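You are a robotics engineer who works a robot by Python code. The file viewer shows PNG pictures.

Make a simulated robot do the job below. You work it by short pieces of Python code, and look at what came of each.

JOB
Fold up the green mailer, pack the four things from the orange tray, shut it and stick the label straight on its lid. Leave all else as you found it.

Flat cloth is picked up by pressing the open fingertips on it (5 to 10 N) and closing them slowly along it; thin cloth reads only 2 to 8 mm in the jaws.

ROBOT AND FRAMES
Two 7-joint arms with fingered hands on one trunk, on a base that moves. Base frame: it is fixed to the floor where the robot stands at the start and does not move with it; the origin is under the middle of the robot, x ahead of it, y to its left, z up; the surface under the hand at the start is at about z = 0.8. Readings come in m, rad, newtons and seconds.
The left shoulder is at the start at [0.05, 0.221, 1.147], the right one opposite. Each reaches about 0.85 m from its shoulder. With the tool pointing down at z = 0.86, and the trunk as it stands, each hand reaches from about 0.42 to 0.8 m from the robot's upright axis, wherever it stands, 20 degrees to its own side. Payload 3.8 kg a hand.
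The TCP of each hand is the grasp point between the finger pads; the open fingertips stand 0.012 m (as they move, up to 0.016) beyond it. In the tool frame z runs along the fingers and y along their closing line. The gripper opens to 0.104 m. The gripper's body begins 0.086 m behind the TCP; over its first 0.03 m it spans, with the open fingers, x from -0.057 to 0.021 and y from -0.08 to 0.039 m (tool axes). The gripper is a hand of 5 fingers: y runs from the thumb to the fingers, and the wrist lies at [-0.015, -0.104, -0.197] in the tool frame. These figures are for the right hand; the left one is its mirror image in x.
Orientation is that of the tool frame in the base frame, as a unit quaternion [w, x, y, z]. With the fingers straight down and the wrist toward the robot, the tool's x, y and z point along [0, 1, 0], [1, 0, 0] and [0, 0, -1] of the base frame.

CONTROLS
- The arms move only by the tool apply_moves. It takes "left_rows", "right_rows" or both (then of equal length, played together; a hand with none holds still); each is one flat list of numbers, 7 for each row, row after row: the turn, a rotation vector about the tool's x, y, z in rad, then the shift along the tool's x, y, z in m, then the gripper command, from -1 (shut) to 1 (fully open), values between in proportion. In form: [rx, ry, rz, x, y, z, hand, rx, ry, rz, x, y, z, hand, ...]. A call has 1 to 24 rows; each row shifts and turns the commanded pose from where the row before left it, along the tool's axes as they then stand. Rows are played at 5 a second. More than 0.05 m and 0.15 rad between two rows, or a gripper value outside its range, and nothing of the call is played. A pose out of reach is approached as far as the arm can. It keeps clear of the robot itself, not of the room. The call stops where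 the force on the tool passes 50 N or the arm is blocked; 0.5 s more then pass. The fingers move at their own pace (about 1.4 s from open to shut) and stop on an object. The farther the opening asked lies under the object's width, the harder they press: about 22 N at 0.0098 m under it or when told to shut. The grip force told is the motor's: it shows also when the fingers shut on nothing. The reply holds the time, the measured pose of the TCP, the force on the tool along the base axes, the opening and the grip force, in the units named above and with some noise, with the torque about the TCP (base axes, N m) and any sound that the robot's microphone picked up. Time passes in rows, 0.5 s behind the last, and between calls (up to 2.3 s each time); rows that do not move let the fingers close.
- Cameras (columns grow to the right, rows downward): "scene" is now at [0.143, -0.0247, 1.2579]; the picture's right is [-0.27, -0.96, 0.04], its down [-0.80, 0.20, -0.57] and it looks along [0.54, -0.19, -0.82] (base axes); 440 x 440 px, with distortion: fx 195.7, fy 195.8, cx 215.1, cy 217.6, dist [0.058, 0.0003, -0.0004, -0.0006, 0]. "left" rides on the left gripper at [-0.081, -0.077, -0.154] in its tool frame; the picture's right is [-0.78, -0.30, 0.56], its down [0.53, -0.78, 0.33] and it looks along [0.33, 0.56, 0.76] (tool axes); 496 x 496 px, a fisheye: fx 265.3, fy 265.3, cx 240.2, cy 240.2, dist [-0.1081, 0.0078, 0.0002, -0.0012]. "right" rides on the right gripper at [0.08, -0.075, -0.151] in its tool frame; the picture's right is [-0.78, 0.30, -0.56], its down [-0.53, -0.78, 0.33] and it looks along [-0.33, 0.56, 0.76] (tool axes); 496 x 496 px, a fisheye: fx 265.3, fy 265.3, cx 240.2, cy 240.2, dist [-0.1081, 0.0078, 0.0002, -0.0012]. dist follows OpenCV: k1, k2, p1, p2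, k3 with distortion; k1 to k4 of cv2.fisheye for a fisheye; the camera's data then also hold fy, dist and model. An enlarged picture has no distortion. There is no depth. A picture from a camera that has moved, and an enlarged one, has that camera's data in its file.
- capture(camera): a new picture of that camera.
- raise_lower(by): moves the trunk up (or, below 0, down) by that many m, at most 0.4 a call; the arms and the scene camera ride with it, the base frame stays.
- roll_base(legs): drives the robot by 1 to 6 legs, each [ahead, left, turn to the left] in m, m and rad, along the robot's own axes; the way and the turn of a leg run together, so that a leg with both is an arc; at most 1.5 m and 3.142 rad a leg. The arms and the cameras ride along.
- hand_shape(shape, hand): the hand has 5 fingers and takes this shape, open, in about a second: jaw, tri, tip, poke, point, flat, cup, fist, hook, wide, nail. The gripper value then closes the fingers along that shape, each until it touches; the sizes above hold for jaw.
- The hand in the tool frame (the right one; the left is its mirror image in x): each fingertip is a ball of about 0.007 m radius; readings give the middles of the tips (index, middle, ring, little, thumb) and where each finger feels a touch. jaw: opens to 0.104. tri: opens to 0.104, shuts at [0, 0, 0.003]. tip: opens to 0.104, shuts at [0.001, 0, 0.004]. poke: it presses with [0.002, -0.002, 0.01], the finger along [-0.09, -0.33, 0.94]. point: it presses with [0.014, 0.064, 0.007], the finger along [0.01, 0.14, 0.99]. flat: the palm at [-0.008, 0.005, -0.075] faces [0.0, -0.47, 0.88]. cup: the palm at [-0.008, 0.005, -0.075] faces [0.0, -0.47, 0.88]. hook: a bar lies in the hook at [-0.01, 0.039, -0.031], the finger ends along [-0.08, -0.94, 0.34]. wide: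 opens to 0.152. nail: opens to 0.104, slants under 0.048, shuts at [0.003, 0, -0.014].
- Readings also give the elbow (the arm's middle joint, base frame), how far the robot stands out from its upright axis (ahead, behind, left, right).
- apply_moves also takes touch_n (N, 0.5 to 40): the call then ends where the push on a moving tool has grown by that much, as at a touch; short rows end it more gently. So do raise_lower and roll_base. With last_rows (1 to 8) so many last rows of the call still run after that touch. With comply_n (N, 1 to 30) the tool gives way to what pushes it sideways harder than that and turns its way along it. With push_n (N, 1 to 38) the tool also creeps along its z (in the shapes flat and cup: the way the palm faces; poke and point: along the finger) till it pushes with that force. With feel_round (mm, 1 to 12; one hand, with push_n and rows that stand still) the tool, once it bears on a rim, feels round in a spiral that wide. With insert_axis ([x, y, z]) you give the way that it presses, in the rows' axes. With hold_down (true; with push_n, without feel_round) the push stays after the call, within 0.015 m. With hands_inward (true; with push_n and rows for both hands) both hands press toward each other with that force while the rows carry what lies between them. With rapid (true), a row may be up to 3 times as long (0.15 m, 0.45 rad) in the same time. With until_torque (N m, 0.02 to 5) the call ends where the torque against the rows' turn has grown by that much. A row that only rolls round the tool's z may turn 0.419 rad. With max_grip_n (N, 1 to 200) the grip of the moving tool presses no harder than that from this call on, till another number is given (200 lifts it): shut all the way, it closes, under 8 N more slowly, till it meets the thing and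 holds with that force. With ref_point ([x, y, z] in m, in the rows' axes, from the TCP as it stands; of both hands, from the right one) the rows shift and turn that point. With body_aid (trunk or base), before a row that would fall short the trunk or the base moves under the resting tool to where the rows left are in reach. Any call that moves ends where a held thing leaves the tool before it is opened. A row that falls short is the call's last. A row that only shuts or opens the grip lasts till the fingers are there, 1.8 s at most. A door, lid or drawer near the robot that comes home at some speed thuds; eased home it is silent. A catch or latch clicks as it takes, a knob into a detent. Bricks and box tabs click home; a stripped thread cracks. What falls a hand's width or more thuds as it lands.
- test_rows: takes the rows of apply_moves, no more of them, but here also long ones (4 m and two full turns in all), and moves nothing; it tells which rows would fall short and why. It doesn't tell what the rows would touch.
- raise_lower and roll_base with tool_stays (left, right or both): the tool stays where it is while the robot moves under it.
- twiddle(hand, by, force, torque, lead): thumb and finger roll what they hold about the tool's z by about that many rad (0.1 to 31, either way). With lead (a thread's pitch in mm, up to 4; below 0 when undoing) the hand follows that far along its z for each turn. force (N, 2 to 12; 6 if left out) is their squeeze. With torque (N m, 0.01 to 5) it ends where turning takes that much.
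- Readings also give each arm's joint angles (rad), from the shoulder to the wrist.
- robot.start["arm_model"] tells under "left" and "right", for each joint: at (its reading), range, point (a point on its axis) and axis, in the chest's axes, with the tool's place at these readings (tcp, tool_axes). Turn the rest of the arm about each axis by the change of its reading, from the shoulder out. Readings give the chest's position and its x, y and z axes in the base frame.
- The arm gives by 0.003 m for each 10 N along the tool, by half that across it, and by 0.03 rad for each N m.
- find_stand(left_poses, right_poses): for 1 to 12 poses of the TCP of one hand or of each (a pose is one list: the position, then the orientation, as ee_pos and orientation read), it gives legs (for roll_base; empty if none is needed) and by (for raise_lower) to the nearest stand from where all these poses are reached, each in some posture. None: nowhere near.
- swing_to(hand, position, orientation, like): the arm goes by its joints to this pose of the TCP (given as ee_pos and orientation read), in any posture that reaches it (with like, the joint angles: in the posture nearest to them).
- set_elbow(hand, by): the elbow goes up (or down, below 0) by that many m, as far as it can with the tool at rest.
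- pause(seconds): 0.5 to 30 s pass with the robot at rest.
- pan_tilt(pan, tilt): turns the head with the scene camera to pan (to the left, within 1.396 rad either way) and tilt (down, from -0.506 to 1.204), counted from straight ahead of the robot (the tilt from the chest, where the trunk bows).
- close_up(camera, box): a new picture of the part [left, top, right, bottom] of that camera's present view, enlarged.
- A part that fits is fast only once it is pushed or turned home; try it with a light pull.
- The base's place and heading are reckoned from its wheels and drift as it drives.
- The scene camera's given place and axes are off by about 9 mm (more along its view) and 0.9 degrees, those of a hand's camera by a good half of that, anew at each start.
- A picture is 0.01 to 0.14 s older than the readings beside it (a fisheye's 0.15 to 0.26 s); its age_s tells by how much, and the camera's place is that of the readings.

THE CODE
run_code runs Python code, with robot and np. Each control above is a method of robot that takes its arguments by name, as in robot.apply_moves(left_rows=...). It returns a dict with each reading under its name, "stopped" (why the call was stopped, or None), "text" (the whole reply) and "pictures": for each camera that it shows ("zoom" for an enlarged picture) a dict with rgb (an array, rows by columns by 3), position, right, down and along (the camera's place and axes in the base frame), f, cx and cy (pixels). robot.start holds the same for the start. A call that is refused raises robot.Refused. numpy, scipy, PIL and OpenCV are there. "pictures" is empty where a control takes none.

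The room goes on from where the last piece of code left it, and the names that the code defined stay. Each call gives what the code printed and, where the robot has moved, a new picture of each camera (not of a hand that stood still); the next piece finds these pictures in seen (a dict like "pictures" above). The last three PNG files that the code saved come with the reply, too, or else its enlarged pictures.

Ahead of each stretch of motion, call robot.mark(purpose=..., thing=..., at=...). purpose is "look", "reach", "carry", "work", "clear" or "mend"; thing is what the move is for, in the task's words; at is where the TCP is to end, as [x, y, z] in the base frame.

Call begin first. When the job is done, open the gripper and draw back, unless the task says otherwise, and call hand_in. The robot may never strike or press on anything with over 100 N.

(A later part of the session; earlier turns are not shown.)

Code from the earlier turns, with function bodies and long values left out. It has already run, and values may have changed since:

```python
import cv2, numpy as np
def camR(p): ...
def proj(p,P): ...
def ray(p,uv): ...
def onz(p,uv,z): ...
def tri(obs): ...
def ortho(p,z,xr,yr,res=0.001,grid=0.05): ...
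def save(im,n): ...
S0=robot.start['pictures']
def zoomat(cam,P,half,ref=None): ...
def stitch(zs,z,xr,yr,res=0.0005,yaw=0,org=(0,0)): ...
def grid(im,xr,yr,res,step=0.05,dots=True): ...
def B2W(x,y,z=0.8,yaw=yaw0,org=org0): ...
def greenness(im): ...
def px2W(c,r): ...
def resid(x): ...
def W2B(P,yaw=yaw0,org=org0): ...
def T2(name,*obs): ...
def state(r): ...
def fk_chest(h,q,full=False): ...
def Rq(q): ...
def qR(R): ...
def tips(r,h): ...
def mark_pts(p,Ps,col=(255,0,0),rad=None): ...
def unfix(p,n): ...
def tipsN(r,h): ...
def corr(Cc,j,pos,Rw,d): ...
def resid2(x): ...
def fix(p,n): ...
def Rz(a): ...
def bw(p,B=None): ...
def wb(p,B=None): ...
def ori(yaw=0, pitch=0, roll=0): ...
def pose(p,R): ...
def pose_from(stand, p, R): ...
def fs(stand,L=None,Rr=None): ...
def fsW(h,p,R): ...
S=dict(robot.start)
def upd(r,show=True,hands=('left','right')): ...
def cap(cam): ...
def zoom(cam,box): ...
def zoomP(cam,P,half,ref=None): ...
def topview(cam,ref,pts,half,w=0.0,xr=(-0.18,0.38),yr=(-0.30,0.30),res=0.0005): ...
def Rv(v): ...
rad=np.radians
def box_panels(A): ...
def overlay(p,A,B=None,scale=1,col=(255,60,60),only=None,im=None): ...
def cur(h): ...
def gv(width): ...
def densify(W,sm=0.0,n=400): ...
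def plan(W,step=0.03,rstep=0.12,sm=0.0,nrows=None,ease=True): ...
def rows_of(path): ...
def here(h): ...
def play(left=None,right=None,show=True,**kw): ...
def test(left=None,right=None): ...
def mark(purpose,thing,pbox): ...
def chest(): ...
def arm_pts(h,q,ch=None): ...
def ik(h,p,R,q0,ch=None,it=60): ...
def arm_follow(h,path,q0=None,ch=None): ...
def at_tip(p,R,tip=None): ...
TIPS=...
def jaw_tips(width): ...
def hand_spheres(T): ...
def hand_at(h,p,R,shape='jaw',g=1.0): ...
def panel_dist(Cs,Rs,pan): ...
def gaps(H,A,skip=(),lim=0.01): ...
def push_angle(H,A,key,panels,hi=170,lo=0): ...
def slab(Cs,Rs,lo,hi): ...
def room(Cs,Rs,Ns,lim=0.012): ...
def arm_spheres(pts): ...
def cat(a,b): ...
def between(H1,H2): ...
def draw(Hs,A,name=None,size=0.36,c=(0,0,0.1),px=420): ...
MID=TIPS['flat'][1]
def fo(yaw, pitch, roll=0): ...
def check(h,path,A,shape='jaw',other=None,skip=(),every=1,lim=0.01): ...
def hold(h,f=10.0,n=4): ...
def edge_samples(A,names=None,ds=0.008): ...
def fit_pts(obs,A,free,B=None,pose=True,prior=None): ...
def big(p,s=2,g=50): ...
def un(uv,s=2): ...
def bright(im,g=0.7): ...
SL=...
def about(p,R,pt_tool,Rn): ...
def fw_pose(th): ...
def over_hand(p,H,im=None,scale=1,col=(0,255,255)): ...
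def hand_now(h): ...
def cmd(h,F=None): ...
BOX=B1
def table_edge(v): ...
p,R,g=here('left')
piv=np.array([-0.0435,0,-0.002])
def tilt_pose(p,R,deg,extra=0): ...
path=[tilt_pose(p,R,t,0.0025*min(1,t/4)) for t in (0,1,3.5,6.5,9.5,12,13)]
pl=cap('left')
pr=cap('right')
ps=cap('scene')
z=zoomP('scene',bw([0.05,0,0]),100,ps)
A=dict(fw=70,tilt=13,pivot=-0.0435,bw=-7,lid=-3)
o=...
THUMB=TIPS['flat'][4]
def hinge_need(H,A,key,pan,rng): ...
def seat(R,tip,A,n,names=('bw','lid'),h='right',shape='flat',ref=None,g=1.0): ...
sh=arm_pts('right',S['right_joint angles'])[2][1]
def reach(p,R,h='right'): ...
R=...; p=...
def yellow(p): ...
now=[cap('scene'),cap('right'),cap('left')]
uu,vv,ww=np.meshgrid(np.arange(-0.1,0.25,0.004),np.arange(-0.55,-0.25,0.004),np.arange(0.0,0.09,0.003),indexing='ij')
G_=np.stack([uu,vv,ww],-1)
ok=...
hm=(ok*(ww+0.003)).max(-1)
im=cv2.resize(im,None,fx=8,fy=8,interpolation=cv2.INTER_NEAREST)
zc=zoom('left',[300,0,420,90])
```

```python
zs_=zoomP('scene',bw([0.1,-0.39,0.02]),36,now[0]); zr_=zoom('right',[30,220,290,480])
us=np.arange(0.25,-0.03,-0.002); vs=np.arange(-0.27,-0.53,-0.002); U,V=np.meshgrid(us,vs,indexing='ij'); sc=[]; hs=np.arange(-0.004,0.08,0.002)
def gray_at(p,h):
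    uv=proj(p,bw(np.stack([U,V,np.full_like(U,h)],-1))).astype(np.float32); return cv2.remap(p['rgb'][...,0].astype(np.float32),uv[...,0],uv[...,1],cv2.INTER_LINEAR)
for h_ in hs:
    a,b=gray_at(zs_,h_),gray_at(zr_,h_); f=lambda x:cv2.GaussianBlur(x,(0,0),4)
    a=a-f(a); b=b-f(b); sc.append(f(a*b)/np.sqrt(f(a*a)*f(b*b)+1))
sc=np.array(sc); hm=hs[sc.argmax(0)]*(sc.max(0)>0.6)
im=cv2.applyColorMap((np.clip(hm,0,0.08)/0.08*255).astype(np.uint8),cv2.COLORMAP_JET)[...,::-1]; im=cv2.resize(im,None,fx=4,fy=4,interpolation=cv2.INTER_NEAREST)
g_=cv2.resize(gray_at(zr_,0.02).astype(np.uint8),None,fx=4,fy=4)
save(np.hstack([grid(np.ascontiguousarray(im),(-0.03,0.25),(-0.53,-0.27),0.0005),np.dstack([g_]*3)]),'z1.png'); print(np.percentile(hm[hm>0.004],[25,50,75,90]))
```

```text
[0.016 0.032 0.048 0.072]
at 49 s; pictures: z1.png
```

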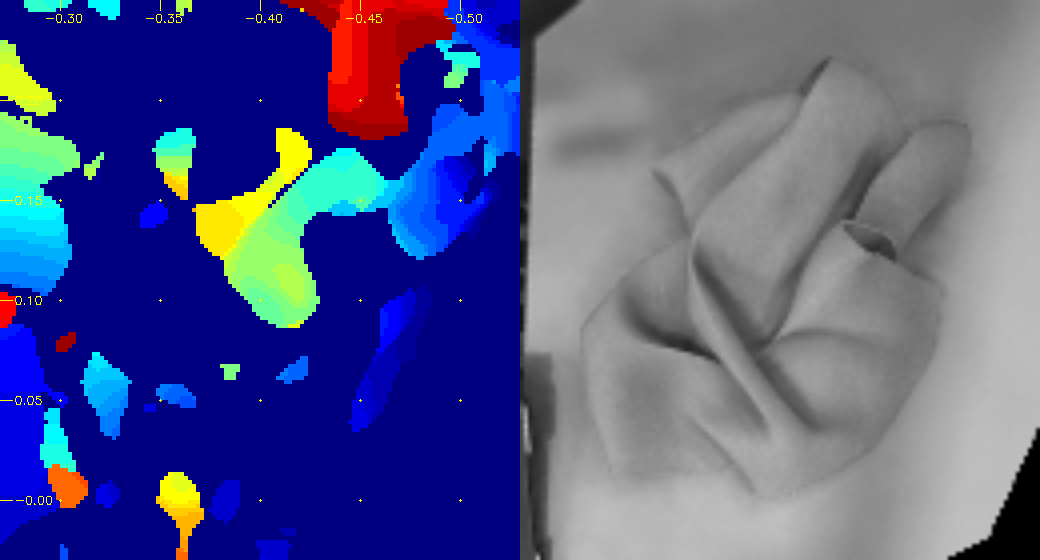

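```python
CF={'o':BOX['o'].copy(),'yaw':BOX['yaw']}
lib2=open('lib2.py').read().replace("('yellow',slab(X,Rs,[-0.105,-0.47,0],[0.075,-0.295,0.04]))","('yellow',np.minimum(slab(wb(bw(Cs),CF),Rs,[0.03,-0.48,0],[0.21,-0.348,0.055]),slab(wb(bw(Cs),CF),Rs,[0.005,-0.5,0],[0.18,-0.31,0.028])))")
open('lib2.py','w').write(lib2); _T=TIPS; exec(lib2); TIPS=_T
At=dict(fw=70,tilt=11,pivot=-0.0435,bw=-2,lid=-3)
for tip,yaw,pit,rl in (([0.20,-0.105,0.012],70,14,0),([0.20,-0.10,0.012],66,15,-5),([0.19,-0.10,0.011],66,16,-8),([0.205,-0.095,0.012],62,16,-5),([0.21,-0.10,0.012],62,14,-5)):
    R=fo(yaw,pit,rl); p=at_tip(tip,R); H=hand_at('right',p,R,'flat'); print(tip,yaw,pit,rl,gaps(H,At),room(*H),round(reach(p,R),3),(p+R@THUMB).round(3))
def bw_pose(th):
    t=rad(th); e=np.array([np.cos(t),0,np.sin(t)]); n=np.array([np.sin(t),0,-np.cos(t)])
    R=fo(np.interp(th,[15,35,50,65,95,145],[64,66,72,79,82,78]),np.interp(th,[15,35,50,65,95,145],[16,19,18,12,6,-2]),np.interp(th,[15,50,95,145],[-5,-3,0,5]))
    r_=np.interp(th,[15,35,50,145],[0.075,0.074,0.071,0.071]); v=np.interp(th,[15,35,50,145],[-0.135,-0.11,-0.098,-0.092])
    p,c=seat(R,np.array([0.0755,v,0])+r_*e,{'bw':th},n,ref=THUMB); return p,R,c
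for th in (15,20,25,30,35,42,50,57,65,80,95,120,145):
    p,R,c=bw_pose(th); H=hand_at('right',p,R,'flat')
    print(th,c,'wing',hinge_need(H,{'bw':th},'wR','wR',range(0,60,3)),'ear',hinge_need(H,{'bw':th},'ebR','ebR',range(0,60,3)),room(*H),gaps(H,{'bw':th,'fw':77},('bw','lid','wR','ebR')),round(reach(p,R),3),(p+R@MID).round(3))
```

```text
[0.2, -0.105, 0.012] 70 14 0 ['lid:index 9.7', 'wR:ring -8.3', 'ebR:thumb -9.5'] ['bench:middle 7.0'] 0.596 [ 0.133 -0.14   0.027]
[0.2, -0.1, 0.012] 66 15 -5 ['lid:index 6.1', 'wR:ring -9.6', 'ebR:thumb -10.2'] ['bench:middle 7.0'] 0.576 [ 0.13  -0.132  0.022]
[0.19, -0.1, 0.011] 66 16 -8 ['bw:index 5.8', 'lid:index 7.5', 'wR:ring -8.5', 'ebR:thumb -12.9'] ['bench:middle 6.0'] 0.566 [ 0.12  -0.132  0.017]
[0.205, -0.095, 0.012] 62 16 -5 ['bw:thumb 5.5', 'lid:index 3.4', 'wR:ring -9.8', 'ebR:thumb -11.3'] ['bench:middle 7.0'] 0.565 [ 0.133 -0.122  0.021]
[0.21, -0.1, 0.012] 62 14 -5 ['bw:thumb 8.4', 'lid:index 5.3', 'wR:ring -9.8', 'ebR:thumb -10.2'] ['bench:middle 7.0'] 0.568 [ 0.138 -0.126  0.023]
15 ('lid', 'index', array([ 0.192, -0.109])) wing 54 ear 42 [] [] 0.583 [ 0.217 -0.106  0.019]
20 ('lid', 'index', array([ 0.189, -0.113])) wing 99 ear 48 [] [] 0.582 [ 0.215 -0.099  0.022]
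25 ('lid', 'index', array([ 0.187, -0.111])) wing 99 ear 99 [] [] 0.579 [ 0.212 -0.092  0.027]
30 ('bw', 'thumb', array([ 0.15 , -0.116])) wing 9 ear 30 [] [] 0.584 [ 0.214 -0.085  0.023]
35 ('bw', 'thumb', array([ 0.148, -0.114])) wing 3 ear 99 [] [] 0.583 [ 0.212 -0.078  0.027]
42 ('bw', 'thumb', array([ 0.145, -0.118])) wing 6 ear 99 [] [] 0.586 [ 0.207 -0.069  0.031]
50 ('bw', 'thumb', array([ 0.144, -0.116])) wing 0 ear 33 [] [] 0.591 [ 0.201 -0.059  0.035]
57 ('bw', 'thumb', array([ 0.147, -0.116])) wing 0 ear 33 [] [] 0.592 [ 0.193 -0.056  0.038]
65 ('bw', 'thumb', array([ 0.149, -0.116])) wing 0 ear 12 [] [] 0.592 [ 0.182 -0.052  0.042]
80 ('bw', 'thumb', array([ 0.152, -0.115])) wing 0 ear 0 [] [] 0.576 [ 0.163 -0.051  0.048]
95 ('bw', 'thumb', array([ 0.154, -0.114])) wing 3 ear 0 [] [] 0.558 [ 0.141 -0.049  0.049]
120 ('bw', 'thumb', array([ 0.157, -0.111])) wing 18 ear 0 [] [] 0.52 [ 0.107 -0.053  0.038]
145 ('bw', 'index', array([ 0.103, -0.06 ])) wing 0 ear 0 ['bench:middle 8.3'] ['base:middle 7.5'] 0.495 [ 0.081 -0.056  0.013]
at 49 s; pictures: none, as the robot has not moved
```

```python
import itertools, time
t0=time.time()
THS=(22,35,50,65,80,95,112,130,146); cand={}
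for th in THS:
    t=rad(th); e=np.array([np.cos(t),0,np.sin(t)]); n=np.array([np.sin(t),0,-np.cos(t)]); A_={'bw':th,'fw':77,'wR':6}; Bp=box_panels(A_); L=[]
    for r_,v_,yaw,pit,rl in itertools.product((0.12,0.145,0.17),(-0.10,-0.07),(60,72,84),(0,9,18),(-45,-30,-15,0,20)):
        R=fo(yaw,pit,rl); tip=np.array([0.0755,v_,0])+r_*e; p=at_tip(tip,R)+0.06*n
        if np.linalg.norm(at_tip(tip,R)+R@np.array([-0.015,-0.1044,-0.1972])-sh)>0.61: continue
        for i in range(8):
            H=hand_at('right',p,R,'flat'); d=[panel_dist(H[0],H[1],Bp[k_]) for k_ in ('bw','lid','wR')]; m=min(x[0].min() for x in d); p=p-n*m
            if abs(m)<2e-4: break
        j=int(np.argmin([x[0].min() for x in d])); i=d[j][0].argmin(); X=d[j][1][i]; H=hand_at('right',p,R,'flat')
        rc=np.linalg.norm(p+R@np.array([-0.015,-0.1044,-0.1972])-sh)
        if rc>0.597 or X[2]>-0.005 or abs(m)>1e-3: continue
        ear=panel_dist(H[0],H[1],Bp['ebR'])[0].min(); oth=min(panel_dist(H[0],H[1],Bp[k_])[0].min() for k_ in ('oR','iR','fw','efR','base'))
        if ear<0.005 or oth<0.006 or room(*H,lim=0.006): continue
        lev=max(0,-X[1]-0.1058); rr_=X[0]-0.0755; depth=-(p+R@MID-np.array([0.0755,0,0]))@n
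        c=8*lev/rr_+2*abs(rr_-0.125)/0.1+20*max(0,-depth-0.03)
        L.append((c,p,R,(r_,v_,yaw,pit,rl),(('bw','lid','wR')[j],str(H[2][i]),X[:2].round(3),round(ear,3),round(rc,3))))
    cand[th]=sorted(L,key=lambda x:x[0])[:60]; print(th,len(L))
best=[(c[0],[c]) for c in cand[THS[0]]]
for th in THS[1:]:
    nb=[]
    for c in cand[th]:
        pr_=np.array(c[3]); s_=[b[0]+(((pr_-np.array(b[1][-1][3]))/[0.03,0.04,14,12,18])**2).sum()*0.5 for b in best]; k_=int(np.argmin(s_)); nb.append((s_[k_]+c[0],best[k_][1]+[c]))
    best=nb
sol=min(best,key=lambda b:b[0])
for th,c in zip(THS,sol[1]): print(th,c[3],c[4],(c[1]+c[2]@MID).round(3))
print(time.time()-t0)
```

```text
22 1
35 21
50 108
65 191
80 249
95 265
112 262
130 259
146 265
22 (0.17, -0.1, 60, 18, -15) ('wR', 'index', array([ 0.197, -0.167]), np.float64(0.012), np.float64(0.589)) [ 0.25  -0.1    0.021]
35 (0.145, -0.1, 72, 18, -30) ('wR', 'index', array([ 0.193, -0.162]), np.float64(0.007), np.float64(0.585)) [ 0.217 -0.1    0.05 ]
50 (0.145, -0.1, 72, 18, -30) ('wR', 'index', array([ 0.203, -0.168]), np.float64(0.014), np.float64(0.564)) [ 0.205 -0.1    0.081]
65 (0.12, -0.1, 84, 18, -15) ('wR', 'index', array([ 0.198, -0.146]), np.float64(0.021), np.float64(0.583)) [ 0.16  -0.1    0.093]
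80 (0.145, -0.07, 84, 9, 0) ('wR', 'thumb', array([ 0.236, -0.137]), np.float64(0.076), np.float64(0.585)) [ 0.17  -0.07   0.131]
95 (0.17, -0.1, 84, 9, 20) ('lid', 'index', array([ 0.26 , -0.106]), np.float64(0.096), np.float64(0.528)) [ 0.089 -0.1    0.172]
112 (0.17, -0.1, 84, 9, 20) ('lid', 'index', array([ 0.265, -0.106]), np.float64(0.088), np.float64(0.474)) [ 0.034 -0.1    0.166]
130 (0.145, -0.1, 84, 9, 20) ('lid', 'index', array([ 0.244, -0.106]), np.float64(0.056), np.float64(0.444)) [-0.005 -0.1    0.122]
146 (0.12, -0.1, 84, 9, 20) ('lid', 'index', array([ 0.221, -0.106]), np.float64(0.026), np.float64(0.443)) [-0.019 -0.1    0.075]
11.509636163711548
at 49 s; pictures: none, as the robot has not moved
```

```python
KB=np.array([[18,0.236,-0.108,0.015,62,16,-10],[35,0.215,-0.10,0.055,70,17,-20],[50,0.195,-0.10,0.085,76,16,-15],[65,0.165,-0.10,0.108,82,14,-3],[80,0.130,-0.10,0.125,84,11,10],[95,0.095,-0.10,0.135,84,9,20],[112,0.055,-0.10,0.13,84,9,20],[130,0.012,-0.10,0.105,84,9,20],[146,-0.019,-0.10,0.075,84,9,20]])
from scipy.interpolate import PchipInterpolator
fKB=PchipInterpolator(KB[:,0],KB[:,1:])
def bw_pose(th):
    k_=fKB(th); R=fo(*k_[3:]); return (at_tip(k_[:3],R),R,1.0)
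for th in (18,25,35,50,65,80,95,112,130,146):
    p,R,_=bw_pose(th); H=hand_at('right',p,R,'flat')
    a1=push_angle(H,{'wR':6},'bw',['bw','lid','wR'],hi=165); a2=push_angle(H,{},'bw',['bw','lid'],hi=165)
    print(th,a1[:3],a2[:3],gaps(H,{'bw':a1[0],'fw':77},('bw','lid','wR')),room(*H),round(reach(p,R),3))
R1=fo(66,6,-3); R2=fo(63,13,-8)
ent=plan([here('right'),(at_tip([0.20,-0.205,0.022],R1),R1,1),(at_tip([0.215,-0.165,0.014],R2),R2,1),bw_pose(18)],step=0.022,sm=0.02)
for tl in (11,16):
    print('tilt',tl); check('right',ent,dict(At,tilt=tl),'flat')
test(right=ent+[bw_pose(t) for t in range(25,100,10)])
```

```text
18 (np.float64(22.0), 'wR', np.str_('index')) (np.float64(11.0), 'lid', np.str_('index')) ['ebR:thumb 2.1'] ['bench:index 9.3'] 0.59
25 (np.float64(30.0), 'wR', np.str_('index')) (np.float64(18.0), 'lid', np.str_('index')) ['ebR:thumb 2.3'] [] 0.584
35 (np.float64(41.0), 'wR', np.str_('index')) (np.float64(30.0), 'lid', np.str_('index')) ['ebR:thumb 5.7'] [] 0.58
50 (np.float64(60.0), 'wR', np.str_('thumb')) (np.float64(46.0), 'lid', np.str_('index')) [] [] 0.581
65 (np.float64(80.0), 'wR', np.str_('thumb')) (np.float64(63.0), 'lid', np.str_('index')) [] [] 0.582
80 (np.float64(94.0), 'wR', np.str_('thumb')) (np.float64(81.0), 'lid', np.str_('index')) [] [] 0.564
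95 (np.float64(104.0), 'wR', np.str_('thumb')) (np.float64(94.0), 'lid', np.str_('index')) [] [] 0.537
112 (np.float64(116.0), 'wR', np.str_('thumb')) (np.float64(110.0), 'lid', np.str_('index')) [] [] 0.499
130 (np.float64(131.0), 'wR', np.str_('thumb')) (np.float64(130.0), 'lid', np.str_('index')) [] [] 0.464
146 (np.float64(147.0), 'lid', np.str_('index')) (np.float64(147.0), 'lid', np.str_('index')) [] [] 0.443
tilt 11
0 [ 0.147 -0.331  0.065] [] []  [ 1.21  0.55 -0.54  0.74  1.37 -1.56 -1.35] 
1 [ 0.148 -0.326  0.055] [] []  [ 1.18  0.55 -0.53  0.76  1.38 -1.53 -1.35] 
2 [ 0.149 -0.317  0.035] [] []  [ 1.12  0.55 -0.51  0.79  1.39 -1.47 -1.36] 
3 [ 0.15  -0.308  0.016] [] []  [ 1.07  0.54 -0.5   0.8   1.4  -1.42 -1.37] 
4 [ 0.152 -0.299 -0.004] [] []  [ 1.02  0.53 -0.48  0.81  1.41 -1.36 -1.39] 
5 [ 0.158 -0.282 -0.016] [] []  [ 0.98  0.51 -0.46  0.84  1.43 -1.29 -1.41] 
6 [ 0.165 -0.264 -0.024] [] ['bench:middle 11.0', 'yellow:wrist 6.9']  [ 0.94  0.48 -0.44  0.86  1.44 -1.23 -1.43] 
7 [ 0.173 -0.245 -0.03 ] ['wR:middle 6.9', 'ebR:thumb 9.3'] ['bench:middle 9.2', 'yellow:wrist 4.2']  [ 0.91  0.45 -0.44  0.87  1.45 -1.17 -1.45] 
8 [ 0.18  -0.225 -0.031] ['wR:index -1.5', 'ebR:thumb 3.6'] ['bench:index 9.5']  [ 0.92  0.42 -0.44  0.86  1.44 -1.14 -1.45] 
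9 [ 0.188 -0.204 -0.033] ['wR:ring -9.3', 'ebR:thumb 2.7'] ['bench:index 9.3']  [ 0.92  0.38 -0.45  0.86  1.43 -1.1  -1.45] 
10 [ 0.192 -0.194 -0.033] ['wR:ring -9.8', 'ebR:thumb 2.3'] ['bench:index 9.3']  [ 0.92  0.36 -0.45  0.85  1.43 -1.08 -1.45] 
tilt 16
0 [ 0.147 -0.331  0.065] [] []  [ 1.21  0.55 -0.54  0.74  1.37 -1.56 -1.35] 
1 [ 0.148 -0.326  0.055] [] []  [ 1.18  0.55 -0.53  0.76  1.38 -1.53 -1.35] 
2 [ 0.149 -0.317  0.035] [] []  [ 1.12  0.55 -0.51  0.79  1.39 -1.47 -1.36] 
3 [ 0.15  -0.308  0.016] [] []  [ 1.07  0.54 -0.5   0.8   1.4  -1.42 -1.37] 
4 [ 0.152 -0.299 -0.004] [] []  [ 1.02  0.53 -0.48  0.81  1.41 -1.36 -1.39] 
5 [ 0.158 -0.282 -0.016] [] []  [ 0.98  0.51 -0.46  0.84  1.43 -1.29 -1.41] 
6 [ 0.165 -0.264 -0.024] [] ['bench:middle 11.0', 'yellow:wrist 6.9']  [ 0.94  0.48 -0.44  0.86  1.44 -1.23 -1.43] 
7 [ 0.173 -0.245 -0.03 ] [] ['bench:middle 9.2', 'yellow:wrist 4.2']  [ 0.91  0.45 -0.44  0.87  1.45 -1.17 -1.45] 
8 [ 0.18  -0.225 -0.031] [] ['bench:index 9.5']  [ 0.92  0.42 -0.44  0.86  1.44 -1.14 -1.45] 
9 [ 0.188 -0.204 -0.033] [] ['bench:index 9.3']  [ 0.92  0.38 -0.45  0.86  1.43 -1.1  -1.45] 
10 [ 0.192 -0.194 -0.033] [] ['bench:index 9.3']  [ 0.92  0.36 -0.45  0.85  1.43 -1.08 -1.45] 
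TEST 18 rows: every row is in reach
right fingertips at the last pose, as now bent (base frame): [[0.436, -0.256, 0.945], [0.459, -0.257, 0.933], [0.47, -0.277, 0.926], [0.479, -0.309, 0.928], [0.396, -0.282, 0.97]]
at 51 s; pictures: scene
```

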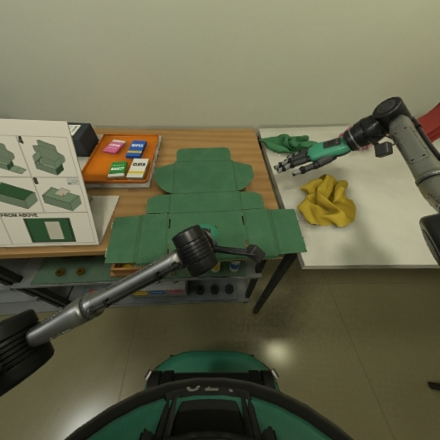

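```python
KB[0,1]=0.240; KB[0,3]=0.018; KB[1,1]=0.218; fKB=PchipInterpolator(KB[:,0],KB[:,1:])
R1=fo(66,5,-3); R2=fo(63,11,-7)
ent=plan([here('right'),(at_tip([0.203,-0.205,0.032],R1),R1,1),(at_tip([0.218,-0.163,0.023],R2),R2,1),bw_pose(18)],step=0.022,sm=0.02)
check('right',ent,dict(At,tilt=16.5),'flat',every=2)
p,R,g=here('left'); pathL=[tilt_pose(p,R,t) for t in (0,1.5,4,6)]
mark('reach','green mailer',ent[-1][0])
r=play(left=pathL,right=ent+[ent[-1]]*2)
pl=cap('left'); pr=cap('right'); ps=cap('scene'); z=zoomP('scene',bw([0.05,0,0]),100,ps)
A=dict(At,tilt=17)
save(np.hstack([bright(overlay(z,A,scale=2)),bright(cv2.resize(overlay(pr,A,scale=2),(880,880)))]),'z1.png')
```

```text
0 [ 0.147 -0.331  0.065] [] []  [ 1.21  0.55 -0.54  0.74  1.37 -1.56 -1.35] 
2 [ 0.151 -0.316  0.038] [] []  [ 1.13  0.55 -0.51  0.79  1.39 -1.47 -1.35] 
4 [ 0.156 -0.295  0.003] [] []  [ 1.03  0.52 -0.49  0.83  1.4  -1.36 -1.37] 
6 [ 0.168 -0.259 -0.014] [] []  [ 0.96  0.48 -0.46  0.88  1.42 -1.24 -1.38] 
8 [ 0.184 -0.222 -0.024] ['wR:index 9.9'] []  [ 0.94  0.41 -0.46  0.86  1.42 -1.15 -1.41] 
10 [ 0.196 -0.194 -0.03 ] ['wR:index 9.7'] []  [ 0.94  0.36 -0.45  0.82  1.43 -1.08 -1.45] 
t 54.3 stopped: None
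  left box [-0.0706  0.001   0.0062] F [-0.2999  0.954   2.8   ] w 0.0001 gf 5.1 q [0.536, 0.443, -1.082, 2.22, -0.082, -1.679, 1.045]
  right box [ 0.1969 -0.1971 -0.032 ] F [0.4824 0.4661 0.    ] w 0.0 gf 0.0 q [0.951, 0.34, -0.433, 0.798, 1.403, -1.096, -1.463]
  | left_mean force: [-0.34, 0.5, 3.65]
  | right_mean force: [0.01, -0.18, -0.23]
  | left joints allow a turn about the tool's z of: [4.538, -0.873]
  | right joints allow a turn about the tool's z of: [3.142, -0.175]
  err left [ 1.5338 -0.1362  0.4517] mm 0.7 deg
  err right [ 0.9631 -2.7009 -1.5503] mm 0.4 deg
at 55 s; pictures: scene, right, left, z1.png
```

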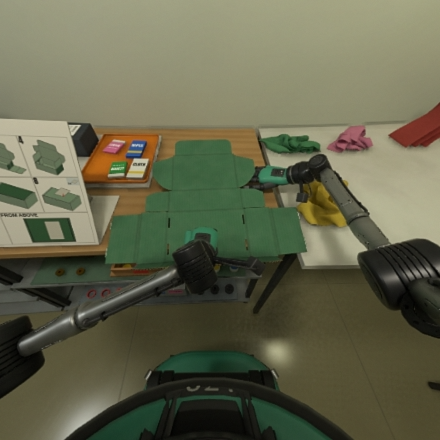

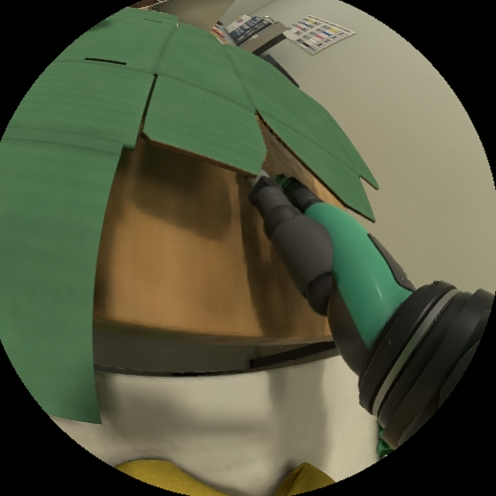

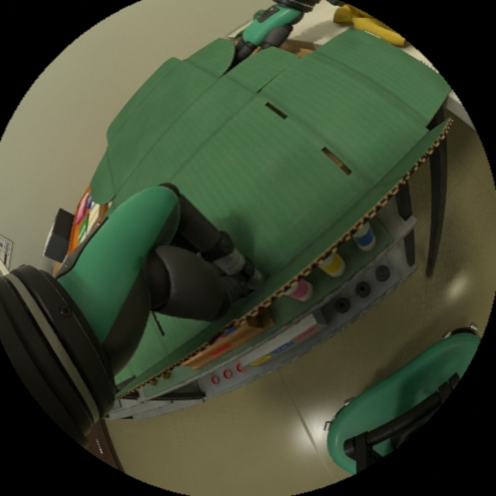

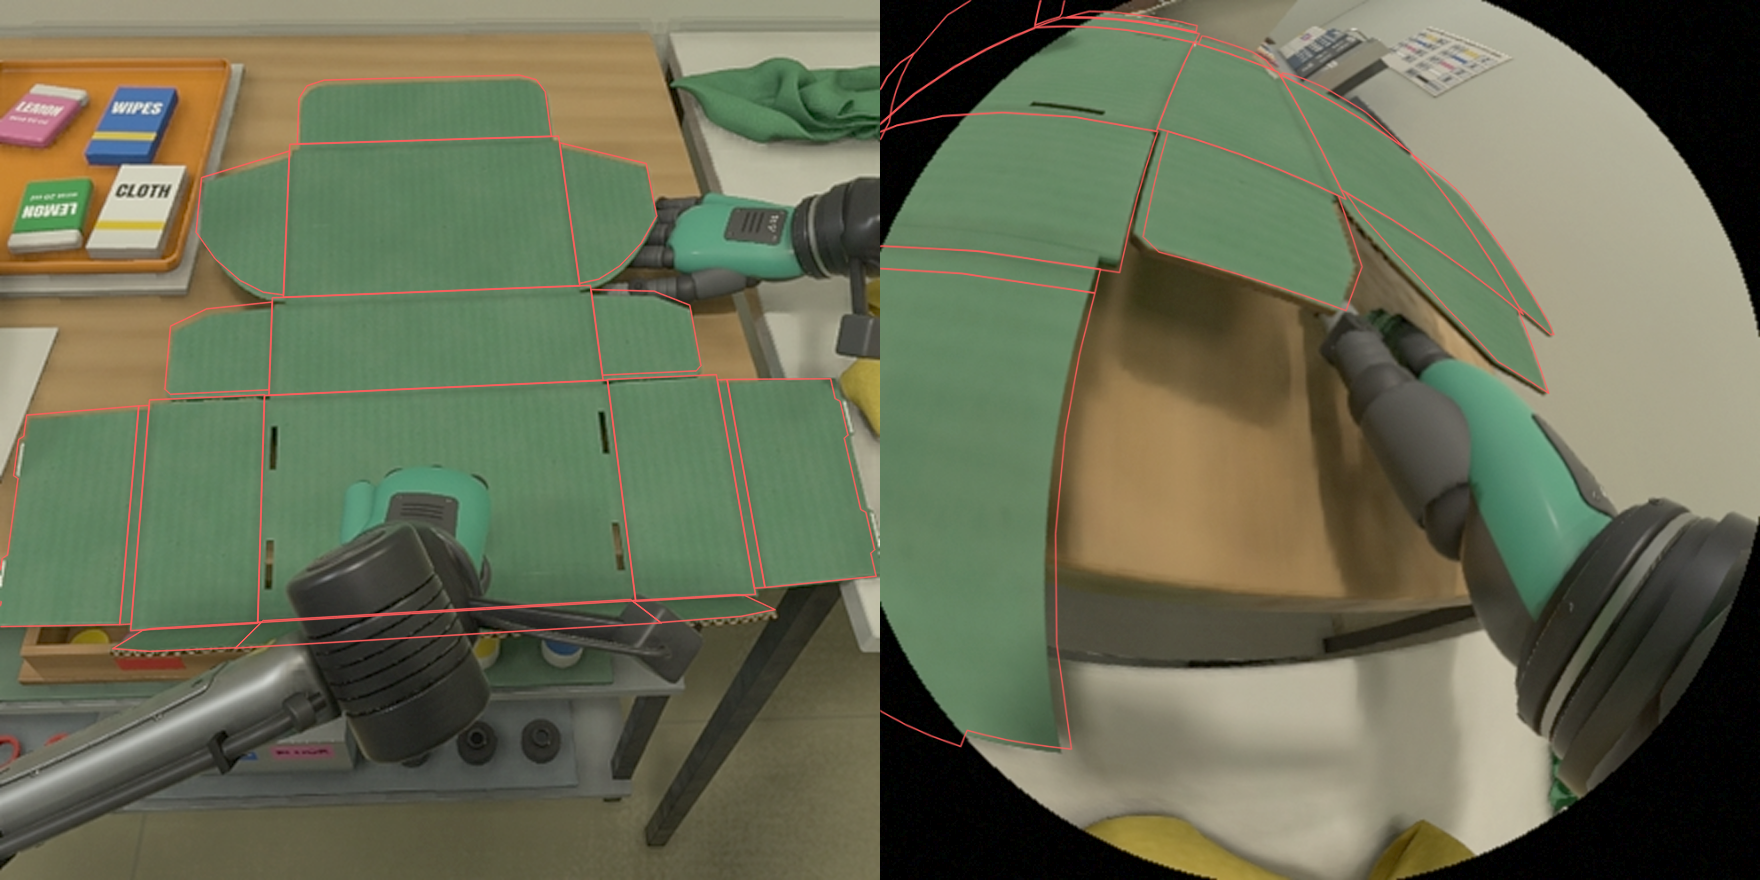

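```python
p,R,g=cmd('left'); RH=ori(-15,7); H1=np.array([0.008,0.02,0.0185])
pathL=plan([(p,R,g),(p+[0.004,0,0.018],R,g),(np.array([-0.02,0.012,0.040]),RH,g),(H1+[0,0,0.014],RH,g),(H1,RH,g)],step=0.016,sm=0.012)
check('left',pathL,dict(At,tilt=13),'shut',every=1)
mark('reach','green mailer',H1)
r=play(left=pathL)
r=hold('left',22.0,5); print(S['left_fingertips'])
pl=cap('left'); pr=cap('right'); ps=cap('scene'); z=zoomP('scene',bw([0.05,0,0]),100,ps)
A=dict(fw=75,bw=20)
save(np.hstack([bright(overlay(z,A,scale=2)),bright(cv2.resize(overlay(pl,A,scale=2),(880,880)))]),'z1.png')
```

```text
0 [-0.071  0.001  0.005] ['base:index -5.0', 'fw:thumb -7.4'] ['bench:middle 4.2']  [ 0.54  0.44 -1.08  2.22 -0.08 -1.68  1.05] 
1 [-0.069  0.001  0.013] ['base:index 2.1', 'fw:thumb -1.7'] ['bench:middle 10.6']  [ 0.55  0.44 -1.07  2.23 -0.07 -1.7   1.04] 
2 [-0.061  0.002  0.025] [] []  [ 0.57  0.44 -1.04  2.24 -0.03 -1.7   1.01] 
3 [-0.046  0.006  0.03 ] [] []  [ 0.58  0.47 -1.01  2.24  0.02 -1.63  0.97] 
4 [-0.032  0.009  0.036] [] []  [ 0.59  0.5  -0.97  2.23  0.07 -1.56  0.93] 
5 [-0.017  0.013  0.039] [] []  [ 0.61  0.53 -0.94  2.21  0.12 -1.5   0.9 ] 
6 [-0.002  0.017  0.035] ['base:index 9.6'] []  [ 0.62  0.54 -0.93  2.17  0.14 -1.46  0.88] 
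7 [0.008 0.02  0.026] ['base:index -1.4'] []  [ 0.62  0.54 -0.92  2.13  0.15 -1.42  0.87] 
8 [0.008 0.02  0.019] ['base:middle -6.5'] ['bench:index 5.1']  [ 0.61  0.54 -0.93  2.12  0.14 -1.4   0.88] 
t 57.7 stopped: None
  left box [0.0073 0.0208 0.0206] F [-0.3053  0.6378  3.8   ] w 0.0001 gf 19.2 q [0.611, 0.546, -0.932, 2.124, 0.133, -1.401, 0.874]
  right box [ 0.1969 -0.1972 -0.0324] F [-0.0054 -0.3162 -1.3   ] w 0.0 gf 0.0 q [0.951, 0.339, -0.435, 0.796, 1.403, -1.096, -1.464]
  | right_touch: [-, [-0.0097, 0.0486, -0.0786], -, -, -]
  | left joints allow a turn about the tool's z of: [4.014, -1.222]
  err left [-0.6575  0.7999  2.1   ] mm 0.7 deg
t 59.3 stopped: None
  left box [0.0078 0.0199 0.0125] F [-1.4801  0.3733 20.    ] w 0.0001 gf 21.6 q [0.597, 0.548, -0.935, 2.105, 0.115, -1.361, 0.88]
  right box [ 0.1932 -0.1963 -0.0312] F [ 0.8777 -0.4579 -1.8   ] w 0.0 gf 0.0 q [0.953, 0.339, -0.435, 0.792, 1.403, -1.096, -1.464]
  | left_mean force: [-0.88, 1.48, 13.39]
  | right_mean force: [0.01, -0.69, -2.22]
  | right_touch: [[0.013, 0.0531, -0.0717], -, -, -, -]
  | left joints allow a turn about the tool's z of: [4.014, -1.222]
[[-0.0051, -0.0012, 0.0029], [0.0107, 0.0016, 0.0028], [0.0271, 0.0024, 0.0002], [0.0414, 0.0061, -0.0123], [0.0023, 0.006, -0.0005]]
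at 59 s; pictures: scene, left, z1.png
```

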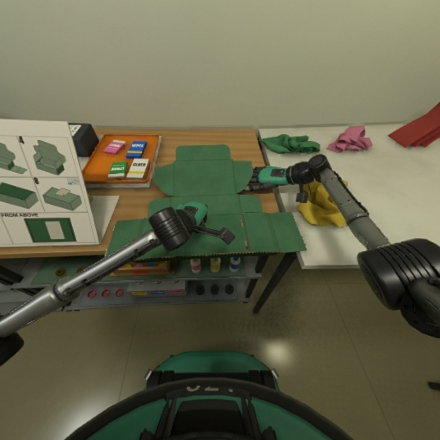

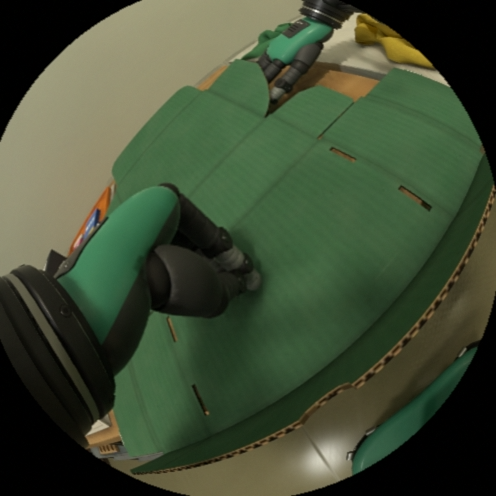

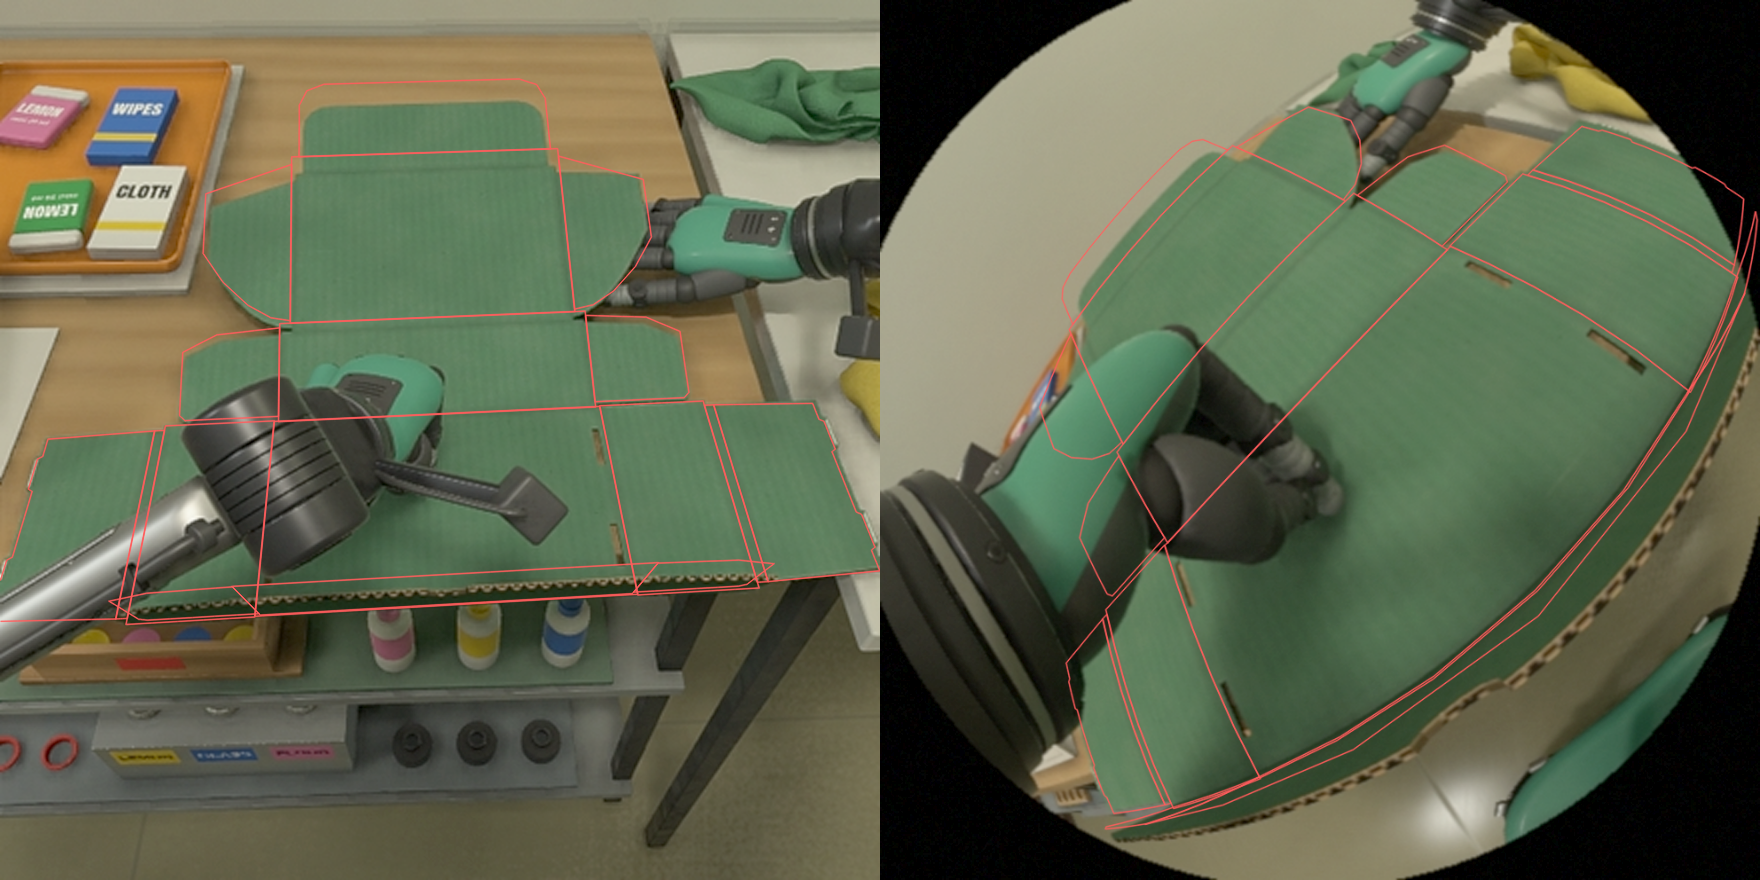

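```python
HL=hand_now('left'); print([(t,gaps(HL,{'bw':t},('base',),0.03)) for t in (90,95,100,105)])
arc=plan([here('right')]+[bw_pose(t) for t in range(24,61,6)],step=0.016,sm=0.01)
mark('work','green mailer',bw_pose(88)[0])
r=play(right=arc+[arc[-1]]*2)
pl=cap('left'); pr=cap('right'); ps=cap('scene'); z=zoomP('scene',bw([0.05,0,0.08]),100,ps)
A=dict(fw=68,bw=62)
save(np.hstack([bright(overlay(z,A,scale=2)),bright(cv2.resize(overlay(pr,A,scale=2),(880,880)))]),'z1.png')
```

```text
[(90, ['bw:ring 20.7', 'lid:ring 29.1']), (95, ['bw:ring 16.8', 'lid:ring 22.6']), (100, ['bw:ring 12.7', 'lid:ring 16.1']), (105, ['bw:ring 8.4', 'lid:palm 7.1'])]
t 61.8 stopped: None
  left box [0.0098 0.0209 0.0128] F [-0.1202  4.0504 20.6   ] w 0.0001 gf 21.7 q [0.597, 0.548, -0.934, 2.103, 0.112, -1.361, 0.881]
  right box [ 0.1584 -0.1967  0.0544] F [-1.0082 -3.4617 -4.    ] w 0.096 gf 0.1 q [1.075, 0.415, -0.487, 0.876, 1.513, -1.452, -1.492]
  | left_mean force: [1.43, 2.21, 21.34]
  | right_mean force: [-0.23, -2.13, -3.51]
  | right_touch: [[0.0167, 0.0681, -0.0565], -, -, -, [0.0346, 0.0551, -0.0479]]
  | right joints allow a turn about the tool's z of: [3.84, -0.349]
  err right [ 0.4007 -0.325  -0.2967] mm 0.2 deg
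at 62 s; pictures: scene, right, z1.png
```

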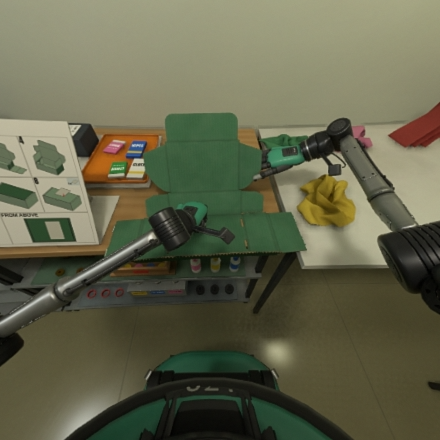

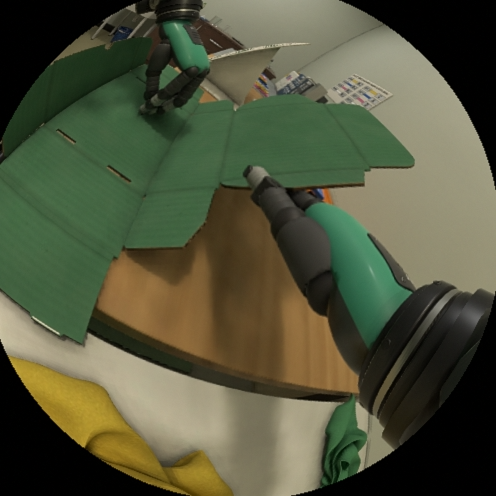

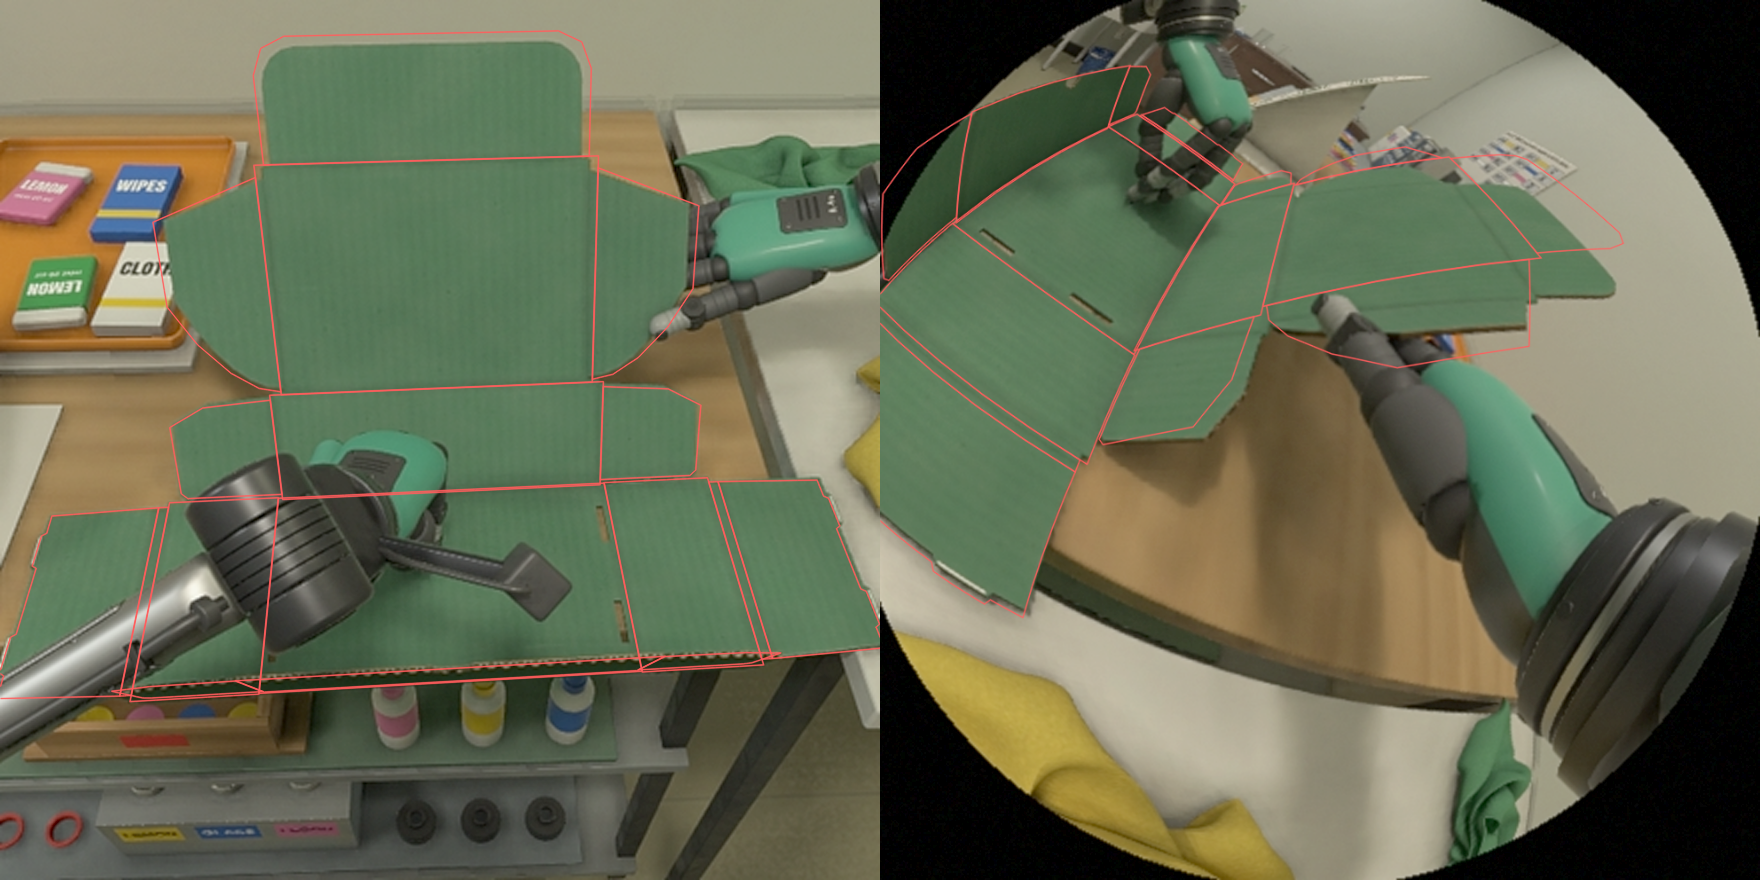

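```python
sl=880/496
o=[(z,un((590,168)),'lid',(0.2965,-0.1058)),(z,un((262,177)),'lid',(0.2965,0.1058)),(z,un((690,205)),'wR',(0.2652,-0.1715)),(z,un((166,233)),'wL',(0.2652,0.1715)),(z,un((600,506)),'base',SL['R1a']),(z,un((604,541)),'base',SL['R1b']),(z,un((619,600)),'base',SL['R2a']),(z,un((625,641)),'base',SL['R2b']),
(z,un((50,517)),'iL',(0.069,0.2718)),(z,un((700,403)),'ebR',(0.1322,-0.183)),(z,un((172,426)),'ebL',(0.1322,0.183)),
(pr,un((1206-880,437),sl),'ebR',(0.1322,-0.183)),(pr,un((1527-880,327),sl),'wR',(0.2652,-0.1715)),(pr,un((1537-880,296),sl),'lid',(0.2965,-0.1058)),(pr,un((1266-880,332),sl),'bw',(0.152,-0.1135)),(pr,un((1111-880,322),sl),'base',SL['R1a']),(pr,un((1072-880,295),sl),'base',SL['R1b'])]
A,B1=fit_pts(o,dict(fw=68,bw=55,wR=30),['bw','lid','wR','ebR'])
print(S['right_fingertips'])
z2=zoomP('right',tips(S,'right')[4],60,pr); z3=zoomP('scene',tips(S,'right')[4],35,ps)
save(np.hstack([bright(overlay(z3,A,B1,scale=2)),bright(cv2.resize(overlay(z2,A,B1,scale=2),(880,880)))]),'z1.png')
H=hand_now('right'); print(gaps(H,A)); Bp=box_panels(A); print('tips in wing frame',panel_dist(wb(tips(S,'right')),np.zeros(5),Bp['wR'])[1].round(3)); print('tips in lid frame',panel_dist(wb(tips(S,'right')),np.zeros(5),Bp['lid'])[1].round(3))
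```

```text
fit [-0.8  0.1  0.2] {'bw': 53.0, 'lid': 3.7, 'wR': 23.6, 'ebR': 1.7} res mm [6.7 6.4 0.3 7.3 0.7 1.3 1.1 0.6 0.4 2.3 0.5 2.6 0.5 1.1 0.4 2.9 2.9]
[[0.0115, 0.0924, -0.021], [-0.0101, 0.1062, -0.0192], [-0.0313, 0.0949, -0.0203], [-0.0538, 0.0728, -0.033], [0.0422, 0.0571, -0.0478]]
['lid:index -0.2', 'wR:index -5.1']
tips in wing frame [[ 0.2   -0.108 -0.009]
 [ 0.216 -0.091 -0.02 ]
 [ 0.228 -0.098 -0.04 ]
 [ 0.245 -0.119 -0.06 ]
 [ 0.19  -0.157  0.012]]
tips in lid frame [[ 0.2   -0.111 -0.008]
 [ 0.216 -0.1   -0.024]
 [ 0.228 -0.114 -0.04 ]
 [ 0.245 -0.142 -0.05 ]
 [ 0.19  -0.147  0.031]]
at 62 s; pictures: z1.png
```

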